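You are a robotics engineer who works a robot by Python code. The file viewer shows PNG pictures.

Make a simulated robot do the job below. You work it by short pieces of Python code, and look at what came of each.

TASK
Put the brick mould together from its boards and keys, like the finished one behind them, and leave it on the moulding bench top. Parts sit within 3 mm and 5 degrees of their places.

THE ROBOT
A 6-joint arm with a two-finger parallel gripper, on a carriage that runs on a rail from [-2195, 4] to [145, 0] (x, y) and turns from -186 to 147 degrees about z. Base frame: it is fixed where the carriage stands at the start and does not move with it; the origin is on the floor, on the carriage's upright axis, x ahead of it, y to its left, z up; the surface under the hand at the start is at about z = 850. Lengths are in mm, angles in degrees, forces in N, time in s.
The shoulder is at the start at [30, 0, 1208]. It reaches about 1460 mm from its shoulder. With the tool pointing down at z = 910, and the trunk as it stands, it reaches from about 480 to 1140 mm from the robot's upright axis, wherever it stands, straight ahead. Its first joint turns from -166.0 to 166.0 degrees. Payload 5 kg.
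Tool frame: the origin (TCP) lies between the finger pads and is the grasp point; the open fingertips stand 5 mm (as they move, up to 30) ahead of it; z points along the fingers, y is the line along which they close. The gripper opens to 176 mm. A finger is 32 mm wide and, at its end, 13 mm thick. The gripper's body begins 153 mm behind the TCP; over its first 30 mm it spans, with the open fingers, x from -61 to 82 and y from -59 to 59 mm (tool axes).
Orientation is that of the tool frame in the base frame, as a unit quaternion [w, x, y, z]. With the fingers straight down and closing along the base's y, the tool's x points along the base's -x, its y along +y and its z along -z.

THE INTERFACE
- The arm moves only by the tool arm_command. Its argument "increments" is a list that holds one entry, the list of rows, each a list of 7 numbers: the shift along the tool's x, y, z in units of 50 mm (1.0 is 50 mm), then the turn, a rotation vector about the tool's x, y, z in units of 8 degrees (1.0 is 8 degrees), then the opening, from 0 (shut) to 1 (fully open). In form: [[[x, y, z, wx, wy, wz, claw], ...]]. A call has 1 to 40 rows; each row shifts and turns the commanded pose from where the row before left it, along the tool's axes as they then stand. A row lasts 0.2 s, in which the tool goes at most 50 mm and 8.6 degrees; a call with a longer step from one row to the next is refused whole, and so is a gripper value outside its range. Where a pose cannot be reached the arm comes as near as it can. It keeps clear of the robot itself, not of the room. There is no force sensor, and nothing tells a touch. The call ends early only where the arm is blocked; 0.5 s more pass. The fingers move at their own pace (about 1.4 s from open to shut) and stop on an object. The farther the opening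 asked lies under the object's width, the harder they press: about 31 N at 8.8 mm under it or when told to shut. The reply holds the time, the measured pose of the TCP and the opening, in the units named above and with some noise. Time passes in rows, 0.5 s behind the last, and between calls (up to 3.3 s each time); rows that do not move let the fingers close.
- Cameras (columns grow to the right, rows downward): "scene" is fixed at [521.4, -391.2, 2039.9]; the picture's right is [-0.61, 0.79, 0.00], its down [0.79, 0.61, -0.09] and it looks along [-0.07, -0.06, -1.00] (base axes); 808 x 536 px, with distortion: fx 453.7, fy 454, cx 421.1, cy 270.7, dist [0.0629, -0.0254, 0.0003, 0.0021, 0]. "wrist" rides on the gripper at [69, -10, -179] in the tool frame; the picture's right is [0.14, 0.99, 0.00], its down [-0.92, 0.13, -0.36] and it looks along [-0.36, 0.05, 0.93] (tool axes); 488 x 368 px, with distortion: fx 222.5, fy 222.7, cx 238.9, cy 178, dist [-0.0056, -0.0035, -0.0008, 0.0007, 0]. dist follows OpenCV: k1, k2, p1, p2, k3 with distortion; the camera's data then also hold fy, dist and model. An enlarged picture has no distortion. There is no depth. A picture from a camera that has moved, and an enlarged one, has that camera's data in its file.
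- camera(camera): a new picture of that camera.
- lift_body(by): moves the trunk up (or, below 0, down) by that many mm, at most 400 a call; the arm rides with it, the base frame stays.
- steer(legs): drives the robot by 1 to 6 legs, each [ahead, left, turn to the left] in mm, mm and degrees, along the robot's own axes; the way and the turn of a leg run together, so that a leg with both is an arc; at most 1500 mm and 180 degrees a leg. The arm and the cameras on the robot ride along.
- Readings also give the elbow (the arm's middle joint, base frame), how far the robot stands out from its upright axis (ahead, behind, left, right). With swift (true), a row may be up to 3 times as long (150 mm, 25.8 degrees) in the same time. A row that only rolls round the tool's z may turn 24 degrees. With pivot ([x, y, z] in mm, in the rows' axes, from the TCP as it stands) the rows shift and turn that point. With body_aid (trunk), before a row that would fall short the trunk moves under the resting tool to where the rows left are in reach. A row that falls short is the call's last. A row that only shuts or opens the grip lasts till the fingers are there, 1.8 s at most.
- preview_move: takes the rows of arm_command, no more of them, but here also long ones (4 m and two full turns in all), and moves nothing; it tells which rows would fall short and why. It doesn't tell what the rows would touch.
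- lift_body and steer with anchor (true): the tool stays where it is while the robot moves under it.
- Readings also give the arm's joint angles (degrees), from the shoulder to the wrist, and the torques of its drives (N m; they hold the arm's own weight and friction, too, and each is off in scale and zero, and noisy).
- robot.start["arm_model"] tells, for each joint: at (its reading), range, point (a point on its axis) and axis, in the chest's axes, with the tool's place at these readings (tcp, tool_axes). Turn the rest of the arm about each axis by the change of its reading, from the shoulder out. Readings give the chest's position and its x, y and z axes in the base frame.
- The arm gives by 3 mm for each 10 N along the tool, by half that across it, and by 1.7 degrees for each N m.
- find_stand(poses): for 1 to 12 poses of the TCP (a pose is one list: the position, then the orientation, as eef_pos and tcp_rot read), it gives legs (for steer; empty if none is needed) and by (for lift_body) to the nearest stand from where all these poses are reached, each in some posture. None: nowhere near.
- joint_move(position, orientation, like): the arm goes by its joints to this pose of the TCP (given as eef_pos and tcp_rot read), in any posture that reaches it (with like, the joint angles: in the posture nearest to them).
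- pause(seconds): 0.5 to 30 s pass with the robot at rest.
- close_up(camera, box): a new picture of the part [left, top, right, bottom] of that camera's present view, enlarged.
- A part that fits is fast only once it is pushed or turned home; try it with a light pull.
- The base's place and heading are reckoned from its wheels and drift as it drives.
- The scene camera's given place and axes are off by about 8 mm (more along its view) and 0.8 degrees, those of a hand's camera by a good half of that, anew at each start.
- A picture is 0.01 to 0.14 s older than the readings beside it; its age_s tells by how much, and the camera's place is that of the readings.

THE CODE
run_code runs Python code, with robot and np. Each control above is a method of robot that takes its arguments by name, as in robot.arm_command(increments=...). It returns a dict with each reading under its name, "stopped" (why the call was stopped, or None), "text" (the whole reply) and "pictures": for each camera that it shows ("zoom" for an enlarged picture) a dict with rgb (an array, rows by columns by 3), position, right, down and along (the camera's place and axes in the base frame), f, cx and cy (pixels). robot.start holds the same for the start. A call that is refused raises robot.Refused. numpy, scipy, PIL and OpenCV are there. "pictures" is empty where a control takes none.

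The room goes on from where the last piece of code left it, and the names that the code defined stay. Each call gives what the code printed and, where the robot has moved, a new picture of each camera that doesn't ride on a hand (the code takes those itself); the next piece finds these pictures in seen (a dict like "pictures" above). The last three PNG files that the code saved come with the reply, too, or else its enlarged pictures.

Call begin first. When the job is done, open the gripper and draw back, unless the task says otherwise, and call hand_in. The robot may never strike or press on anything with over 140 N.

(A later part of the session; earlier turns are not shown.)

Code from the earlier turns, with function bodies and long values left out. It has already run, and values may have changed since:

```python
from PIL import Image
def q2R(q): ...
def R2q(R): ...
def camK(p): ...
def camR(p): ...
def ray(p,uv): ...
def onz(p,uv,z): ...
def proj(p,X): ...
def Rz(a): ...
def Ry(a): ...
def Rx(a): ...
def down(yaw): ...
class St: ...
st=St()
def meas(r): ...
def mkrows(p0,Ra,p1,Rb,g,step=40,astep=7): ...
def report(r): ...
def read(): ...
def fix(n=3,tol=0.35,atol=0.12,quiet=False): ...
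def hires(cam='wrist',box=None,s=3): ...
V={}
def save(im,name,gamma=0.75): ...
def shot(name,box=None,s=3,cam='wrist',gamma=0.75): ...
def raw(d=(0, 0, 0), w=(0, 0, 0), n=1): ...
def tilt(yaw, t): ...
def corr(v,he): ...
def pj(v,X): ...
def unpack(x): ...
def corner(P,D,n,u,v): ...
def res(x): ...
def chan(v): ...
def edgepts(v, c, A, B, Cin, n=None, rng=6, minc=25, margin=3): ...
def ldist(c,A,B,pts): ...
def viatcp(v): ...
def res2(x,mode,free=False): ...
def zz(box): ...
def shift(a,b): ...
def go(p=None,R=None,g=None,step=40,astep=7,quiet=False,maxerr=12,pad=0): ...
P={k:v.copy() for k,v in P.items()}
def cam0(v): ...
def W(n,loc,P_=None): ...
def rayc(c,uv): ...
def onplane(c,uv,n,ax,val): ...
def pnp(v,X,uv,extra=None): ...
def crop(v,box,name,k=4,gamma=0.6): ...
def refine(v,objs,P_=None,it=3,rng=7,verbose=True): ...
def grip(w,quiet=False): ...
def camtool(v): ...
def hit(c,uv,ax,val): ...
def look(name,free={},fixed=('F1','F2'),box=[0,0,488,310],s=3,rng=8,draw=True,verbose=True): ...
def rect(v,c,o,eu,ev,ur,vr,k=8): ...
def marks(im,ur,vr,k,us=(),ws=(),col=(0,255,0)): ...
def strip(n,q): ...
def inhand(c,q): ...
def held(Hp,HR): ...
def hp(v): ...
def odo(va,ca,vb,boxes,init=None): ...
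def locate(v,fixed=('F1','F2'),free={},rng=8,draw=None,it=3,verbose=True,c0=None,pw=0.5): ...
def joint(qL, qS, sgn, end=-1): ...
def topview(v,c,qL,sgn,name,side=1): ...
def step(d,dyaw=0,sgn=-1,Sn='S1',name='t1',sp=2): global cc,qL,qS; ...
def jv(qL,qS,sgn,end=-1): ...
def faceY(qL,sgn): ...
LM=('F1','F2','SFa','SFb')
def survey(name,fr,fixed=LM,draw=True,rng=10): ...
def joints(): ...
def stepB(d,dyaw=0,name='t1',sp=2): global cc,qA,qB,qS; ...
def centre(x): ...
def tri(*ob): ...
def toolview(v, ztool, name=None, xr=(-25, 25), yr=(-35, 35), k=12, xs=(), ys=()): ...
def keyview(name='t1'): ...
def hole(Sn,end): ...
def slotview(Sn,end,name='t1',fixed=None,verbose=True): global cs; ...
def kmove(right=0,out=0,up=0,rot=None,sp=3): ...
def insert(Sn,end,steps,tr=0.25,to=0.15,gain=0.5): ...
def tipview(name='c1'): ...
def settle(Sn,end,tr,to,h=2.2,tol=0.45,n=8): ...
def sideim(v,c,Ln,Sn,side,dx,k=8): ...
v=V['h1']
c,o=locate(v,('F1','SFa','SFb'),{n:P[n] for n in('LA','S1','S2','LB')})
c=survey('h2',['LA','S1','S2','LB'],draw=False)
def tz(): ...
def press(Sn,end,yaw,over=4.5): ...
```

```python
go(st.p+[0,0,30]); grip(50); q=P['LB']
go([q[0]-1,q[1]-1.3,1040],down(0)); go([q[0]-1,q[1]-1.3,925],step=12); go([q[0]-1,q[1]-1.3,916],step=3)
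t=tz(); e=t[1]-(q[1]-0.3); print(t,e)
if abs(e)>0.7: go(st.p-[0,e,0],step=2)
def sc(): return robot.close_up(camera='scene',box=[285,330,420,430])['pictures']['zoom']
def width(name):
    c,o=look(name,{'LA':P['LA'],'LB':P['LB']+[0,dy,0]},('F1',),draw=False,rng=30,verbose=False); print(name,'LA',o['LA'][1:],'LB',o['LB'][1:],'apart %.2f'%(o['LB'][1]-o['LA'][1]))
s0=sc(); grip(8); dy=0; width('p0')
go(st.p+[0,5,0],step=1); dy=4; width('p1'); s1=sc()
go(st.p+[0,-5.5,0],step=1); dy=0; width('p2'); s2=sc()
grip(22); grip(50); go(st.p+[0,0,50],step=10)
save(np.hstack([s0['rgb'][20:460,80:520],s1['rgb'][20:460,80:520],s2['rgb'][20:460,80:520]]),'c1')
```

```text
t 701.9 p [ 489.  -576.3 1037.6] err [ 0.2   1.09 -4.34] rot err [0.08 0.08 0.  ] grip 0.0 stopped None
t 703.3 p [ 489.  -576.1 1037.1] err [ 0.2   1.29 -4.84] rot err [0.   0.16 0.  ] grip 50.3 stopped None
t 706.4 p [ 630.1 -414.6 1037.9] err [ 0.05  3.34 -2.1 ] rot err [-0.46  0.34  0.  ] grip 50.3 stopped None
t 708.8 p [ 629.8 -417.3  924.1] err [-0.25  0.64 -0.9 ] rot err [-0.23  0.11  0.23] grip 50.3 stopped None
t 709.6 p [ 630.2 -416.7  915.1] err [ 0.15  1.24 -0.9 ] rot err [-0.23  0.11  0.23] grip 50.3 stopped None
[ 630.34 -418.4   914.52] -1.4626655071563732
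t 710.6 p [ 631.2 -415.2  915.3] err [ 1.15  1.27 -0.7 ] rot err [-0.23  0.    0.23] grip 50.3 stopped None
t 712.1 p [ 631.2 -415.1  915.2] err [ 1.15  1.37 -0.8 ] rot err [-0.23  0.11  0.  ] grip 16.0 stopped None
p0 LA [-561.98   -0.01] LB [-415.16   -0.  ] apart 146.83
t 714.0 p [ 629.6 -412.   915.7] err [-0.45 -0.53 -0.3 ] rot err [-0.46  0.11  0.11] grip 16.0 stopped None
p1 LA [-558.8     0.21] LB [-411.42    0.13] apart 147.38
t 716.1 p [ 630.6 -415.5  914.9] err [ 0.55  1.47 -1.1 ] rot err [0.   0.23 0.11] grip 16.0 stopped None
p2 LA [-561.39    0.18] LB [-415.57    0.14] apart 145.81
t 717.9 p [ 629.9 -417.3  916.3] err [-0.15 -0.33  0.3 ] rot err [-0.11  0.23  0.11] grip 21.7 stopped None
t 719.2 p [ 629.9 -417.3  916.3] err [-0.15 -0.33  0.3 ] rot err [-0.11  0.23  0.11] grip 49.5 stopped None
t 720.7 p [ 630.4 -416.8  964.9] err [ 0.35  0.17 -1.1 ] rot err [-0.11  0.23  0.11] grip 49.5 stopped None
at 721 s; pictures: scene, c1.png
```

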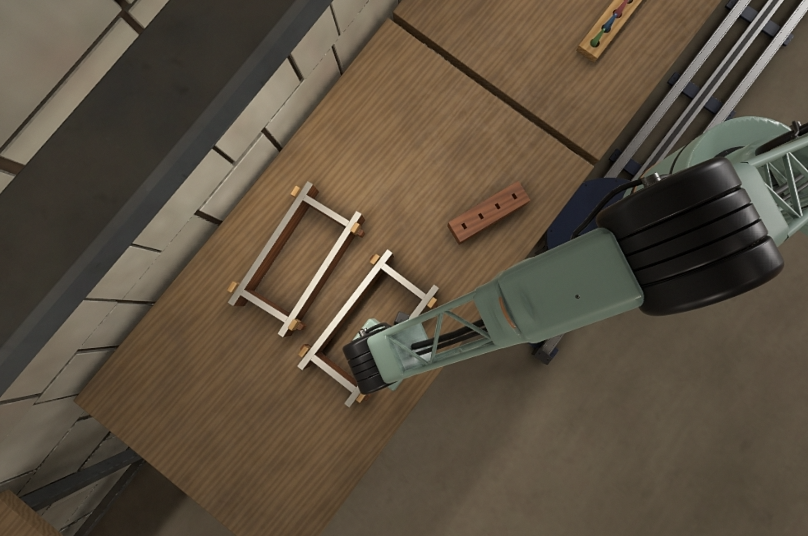

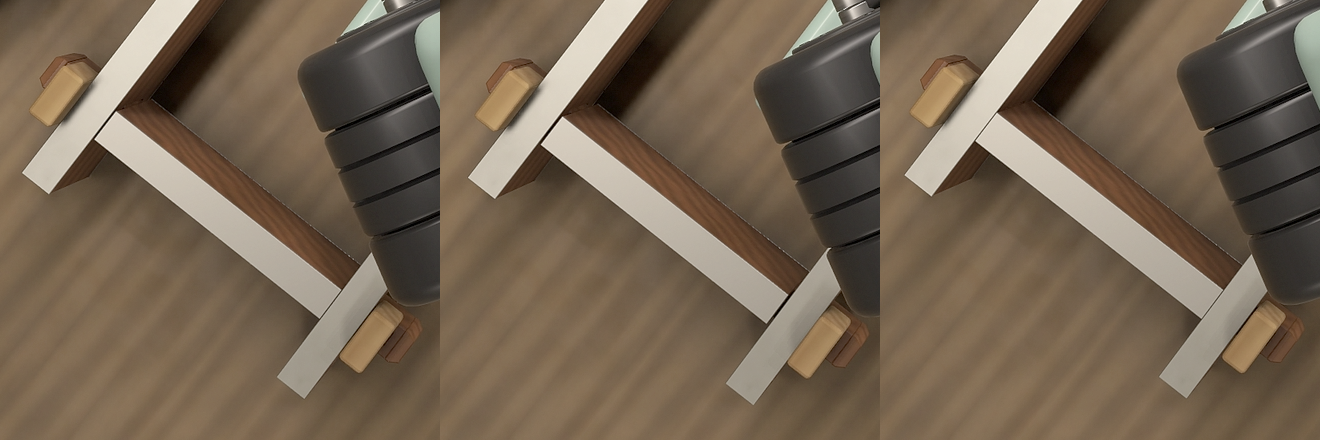

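```python
go([630,-505,1090],down(-90),step=25); grip(176)
P['LA'][1]+=1; P['LB'][1]+=0.5
c,o=look('z1',{n:P[n] for n in('LA','S1','S2','LB')},LM,draw=False,rng=6); save(V['z1'],'z1'); P.update(o); print(centre(490),centre(770))
for n in('S1','S2'): P[n][1]=centre(P[n][0])[0]
joints()
go([450,-420,1080],down(0)); go([400,-365,1060],tilt(0,35)); go([400,-365,1000],step=15); read(); read(); v=shot('z2',[100,60,330,260],s=5.8)
c,_=locate(v,('LA','LB','S1','S2'),verbose=False)
Image.fromarray(np.hstack([sideim(v,c,'LB','S1',1,-13),sideim(v,c,'LB','S2',1,-13),sideim(v,c,'LB','S1',1,-3),sideim(v,c,'LB','S2',1,-3)])).save('c1.png')
```

```text
t 723.8 p [ 630.7 -506.4 1089. ] err [ 0.7 -1.4 -1. ] rot err [ 0.08  0.08 -0.  ] grip 49.5 stopped None
t 725.6 p [ 630.7 -505.7 1087.8] err [ 0.7 -0.7 -2.2] rot err [ 0.24  0.08 -0.  ] grip 175.5 stopped None
cam [-0.19 -1.06 -0.59 -0.14 -0.02 -0.17] cost 0.77 tool [ 630.34 -504.99 1088.13] rot [0.09 0.14 0.15]
   F1  [65, 6, 62, 6] bias 0.12
   F2  [49, 6, 49, 6] bias 0.37
   SFa  [20, 20] bias 0.12
   SFb  [19, 18] bias 0.18
   LA [ 630.42 -561.63    0.2 ] [74, 67] bias -0.15
   S1 [ 490.12 -489.39   90.19] [33, 33] bias -0.02
   S2 [ 770.32 -489.73   90.27] [32, 32] bias 0.19
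   LB [ 629.9  -416.28    0.21] [74, 6, 79, 6] bias -0.05
(np.float64(-489.4541105261833), np.float64(145.31097386477296)) (np.float64(-488.4542240551815), np.float64(145.40178655732774))
LA S1 side 0.34  tip-to-face -39.84  angle -0.00
LA S2 side -0.10  tip-to-face -39.80  angle 0.08
LB S1 side 0.39  tip-to-face -39.84  angle -0.02
LB S2 side -0.36  tip-to-face -39.80  angle 0.06
t 729.3 p [ 450.9 -419.3 1078.9] err [ 0.9  0.7 -1.1] rot err [0.23 0.   0.23] grip 175.5 stopped None
t 731.4 p [ 401.1 -364.5 1058.8] err [ 1.1  0.5 -1.2] rot err [-0.33  0.2  -0.1 ] grip 175.5 stopped None
t 732.7 p [ 398.6 -362.1  995.8] err [-1.4  2.9 -4.2] rot err [-0.11  0.45 -0.03] grip 175.5 stopped None
at 734 s; pictures: scene, z1.png, z2.png, c1.png
```

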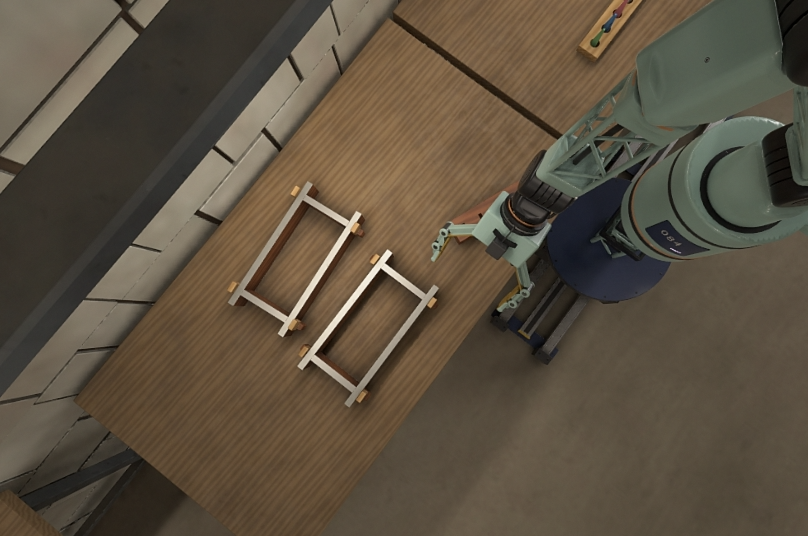

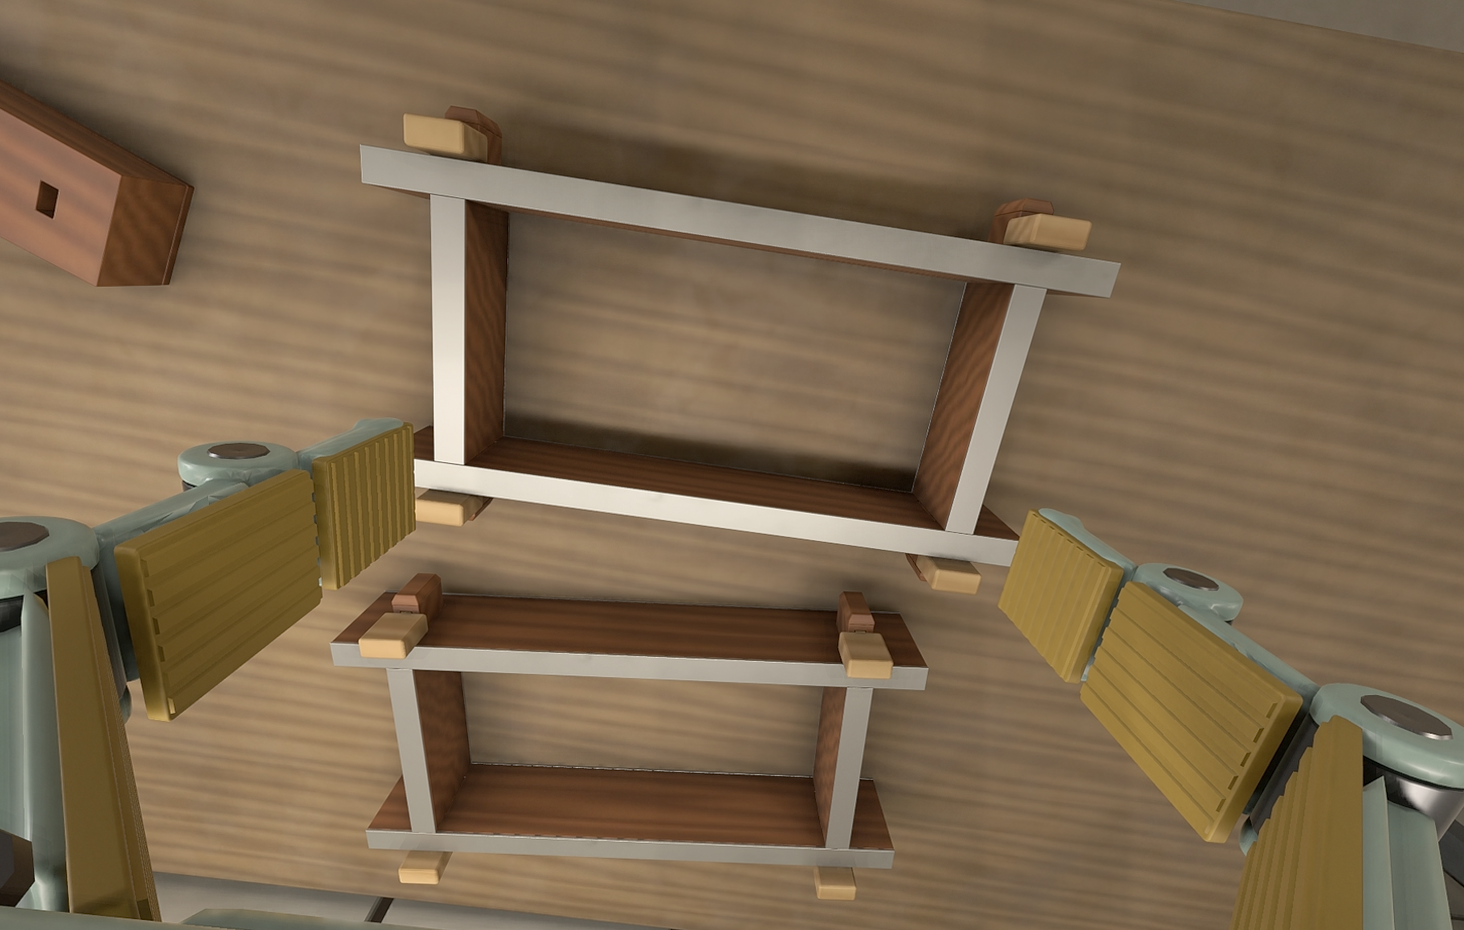

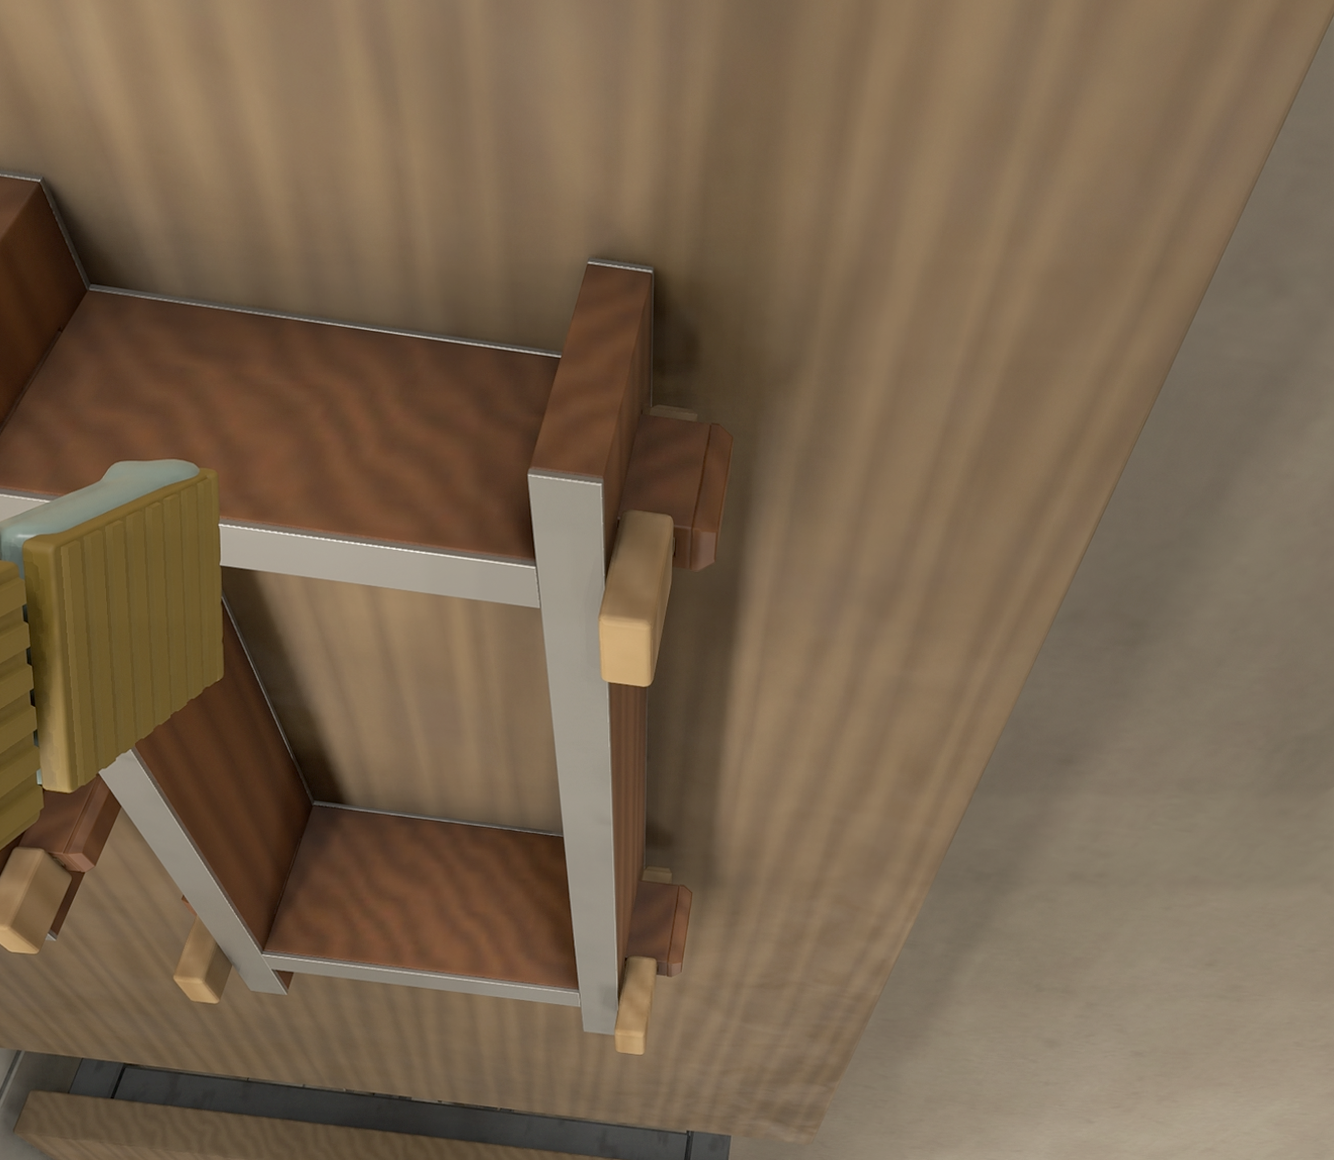

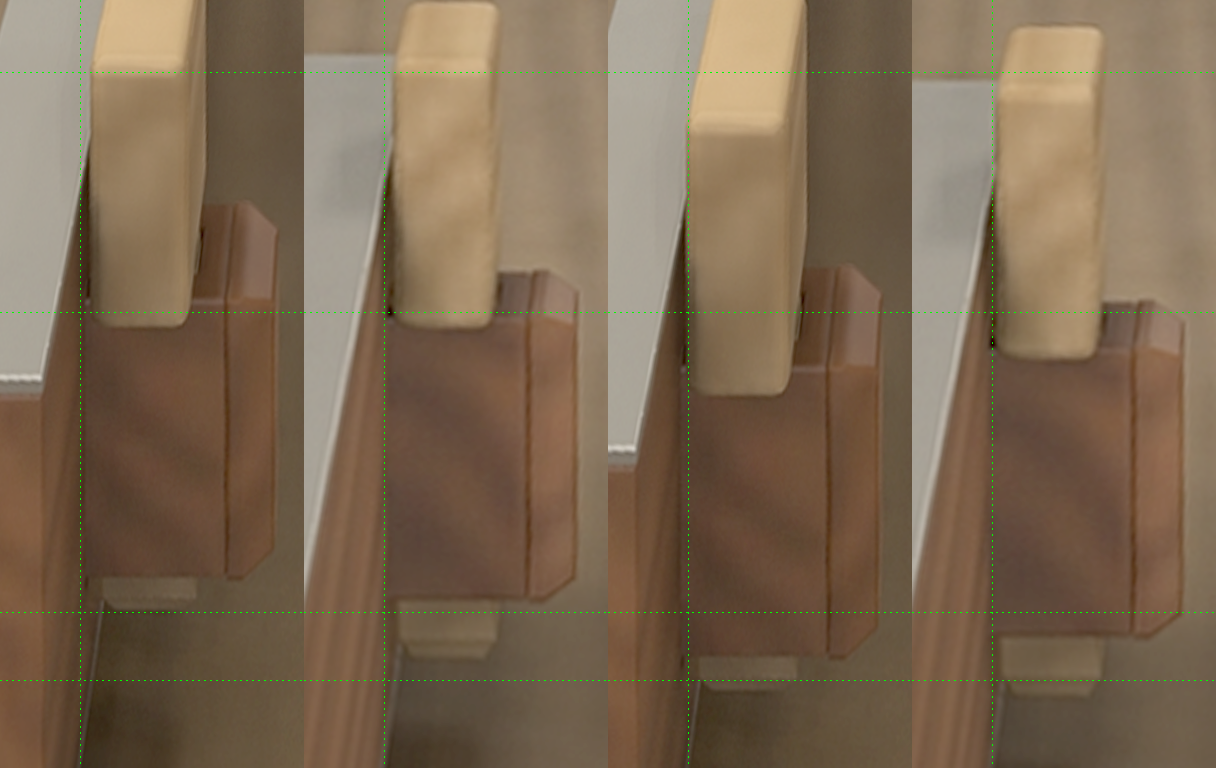

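```python
go([400,-365,1070],step=20); go([380,-620,1060],tilt(0,45)); go([380,-620,1000],step=15); read(); read(); v=hires('wrist',[150,60,400,260],5.8)
c,_=locate(v,('F1','SFa','SFb','LA','S1','S2','LB'),verbose=False)
Image.fromarray(np.hstack([sideim(v,c,'F1','SFa',1,-13),sideim(v,c,'LA','S1',-1,-13),sideim(v,c,'F1','SFb',1,-13),sideim(v,c,'LA','S2',-1,-13)])).save('c1.png')
go([380,-620,1080],step=20); go([176,-610,1140],down(0)); robot.pause(seconds=2)
save(robot.close_up(camera='scene',box=[200,165,560,420])['pictures']['zoom'],'z',0.85)
```

```text
t 734.9 p [ 401.4 -365.2 1066.8] err [ 1.4 -0.2 -3.2] rot err [ 0.14  0.2  -0.07] grip 175.5 stopped None
t 737.5 p [ 379.1 -614.8 1058.6] err [-0.9  5.2 -1.4] rot err [-0.11 -0.13 -0.04] grip 175.5 stopped None
t 738.7 p [ 379.3 -615.1  998.9] err [-0.7  4.9 -1.1] rot err [ 0.   -0.18  0.  ] grip 175.5 stopped None
t 740.9 p [ 379.7 -619.5 1077.2] err [-0.3  0.5 -2.8] rot err [ 0.04  0.08 -0.11] grip 175.5 stopped None
t 743.2 p [ 177.  -608.2 1135.9] err [ 1.   1.8 -4.1] rot err [ 0.11  0.11 -0.11] grip 175.5 stopped None
at 745 s; pictures: scene, c1.png, z.png
```

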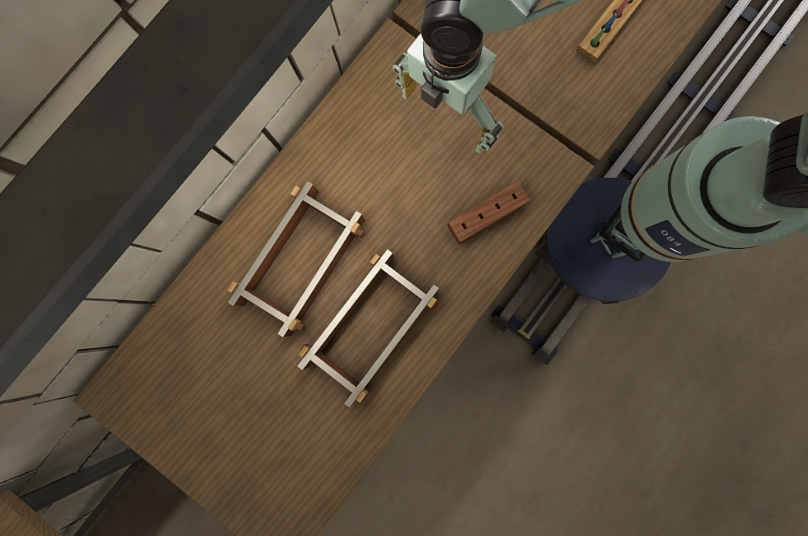

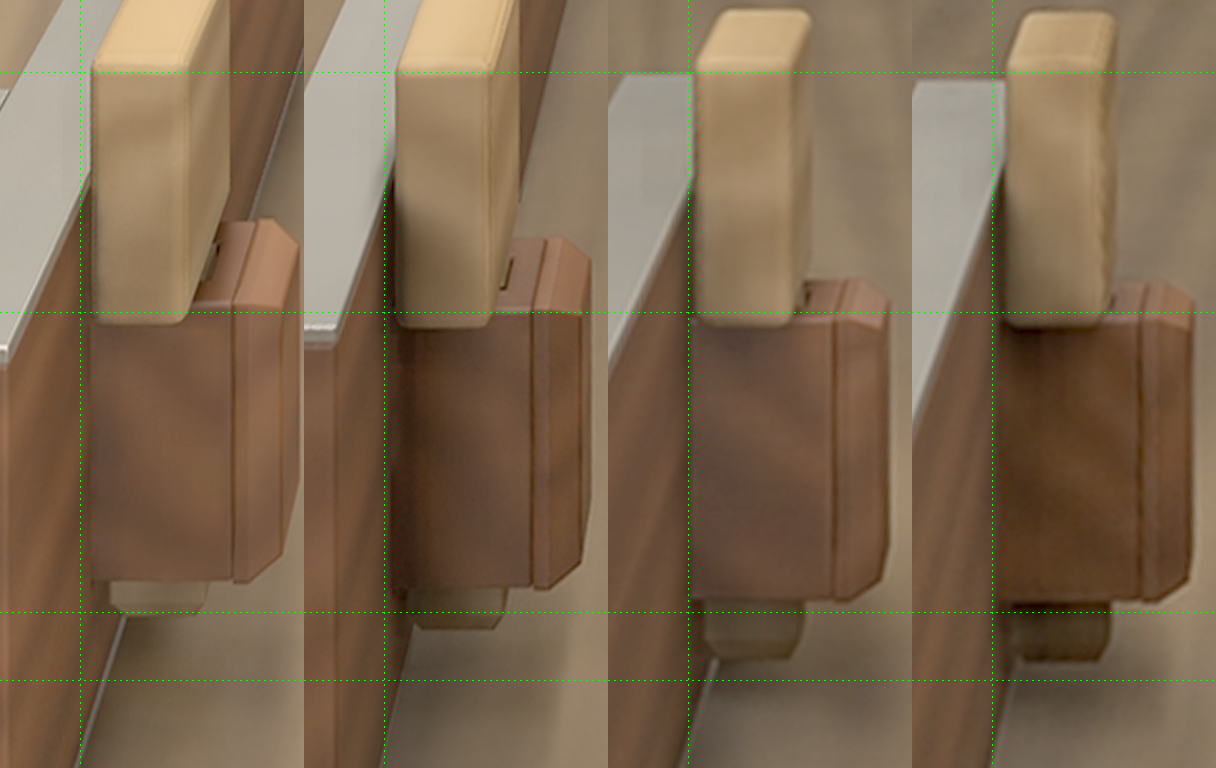

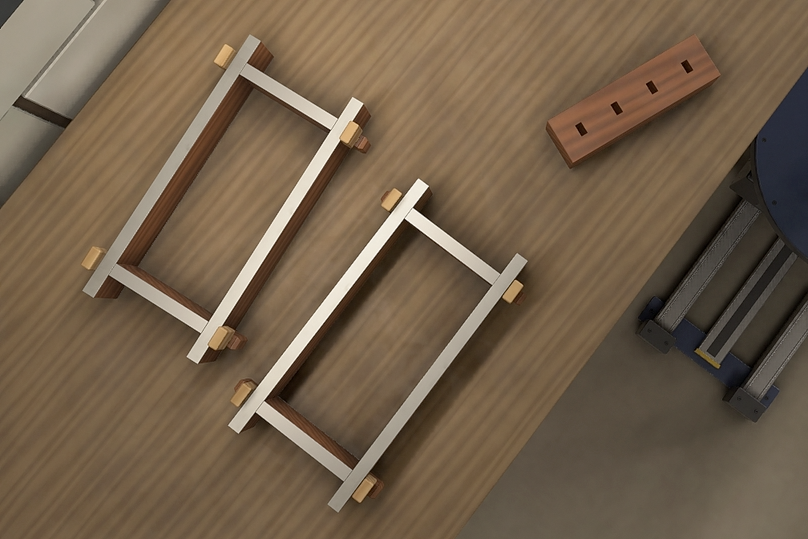

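Request:
hand_in()

```text
Handed in.
```

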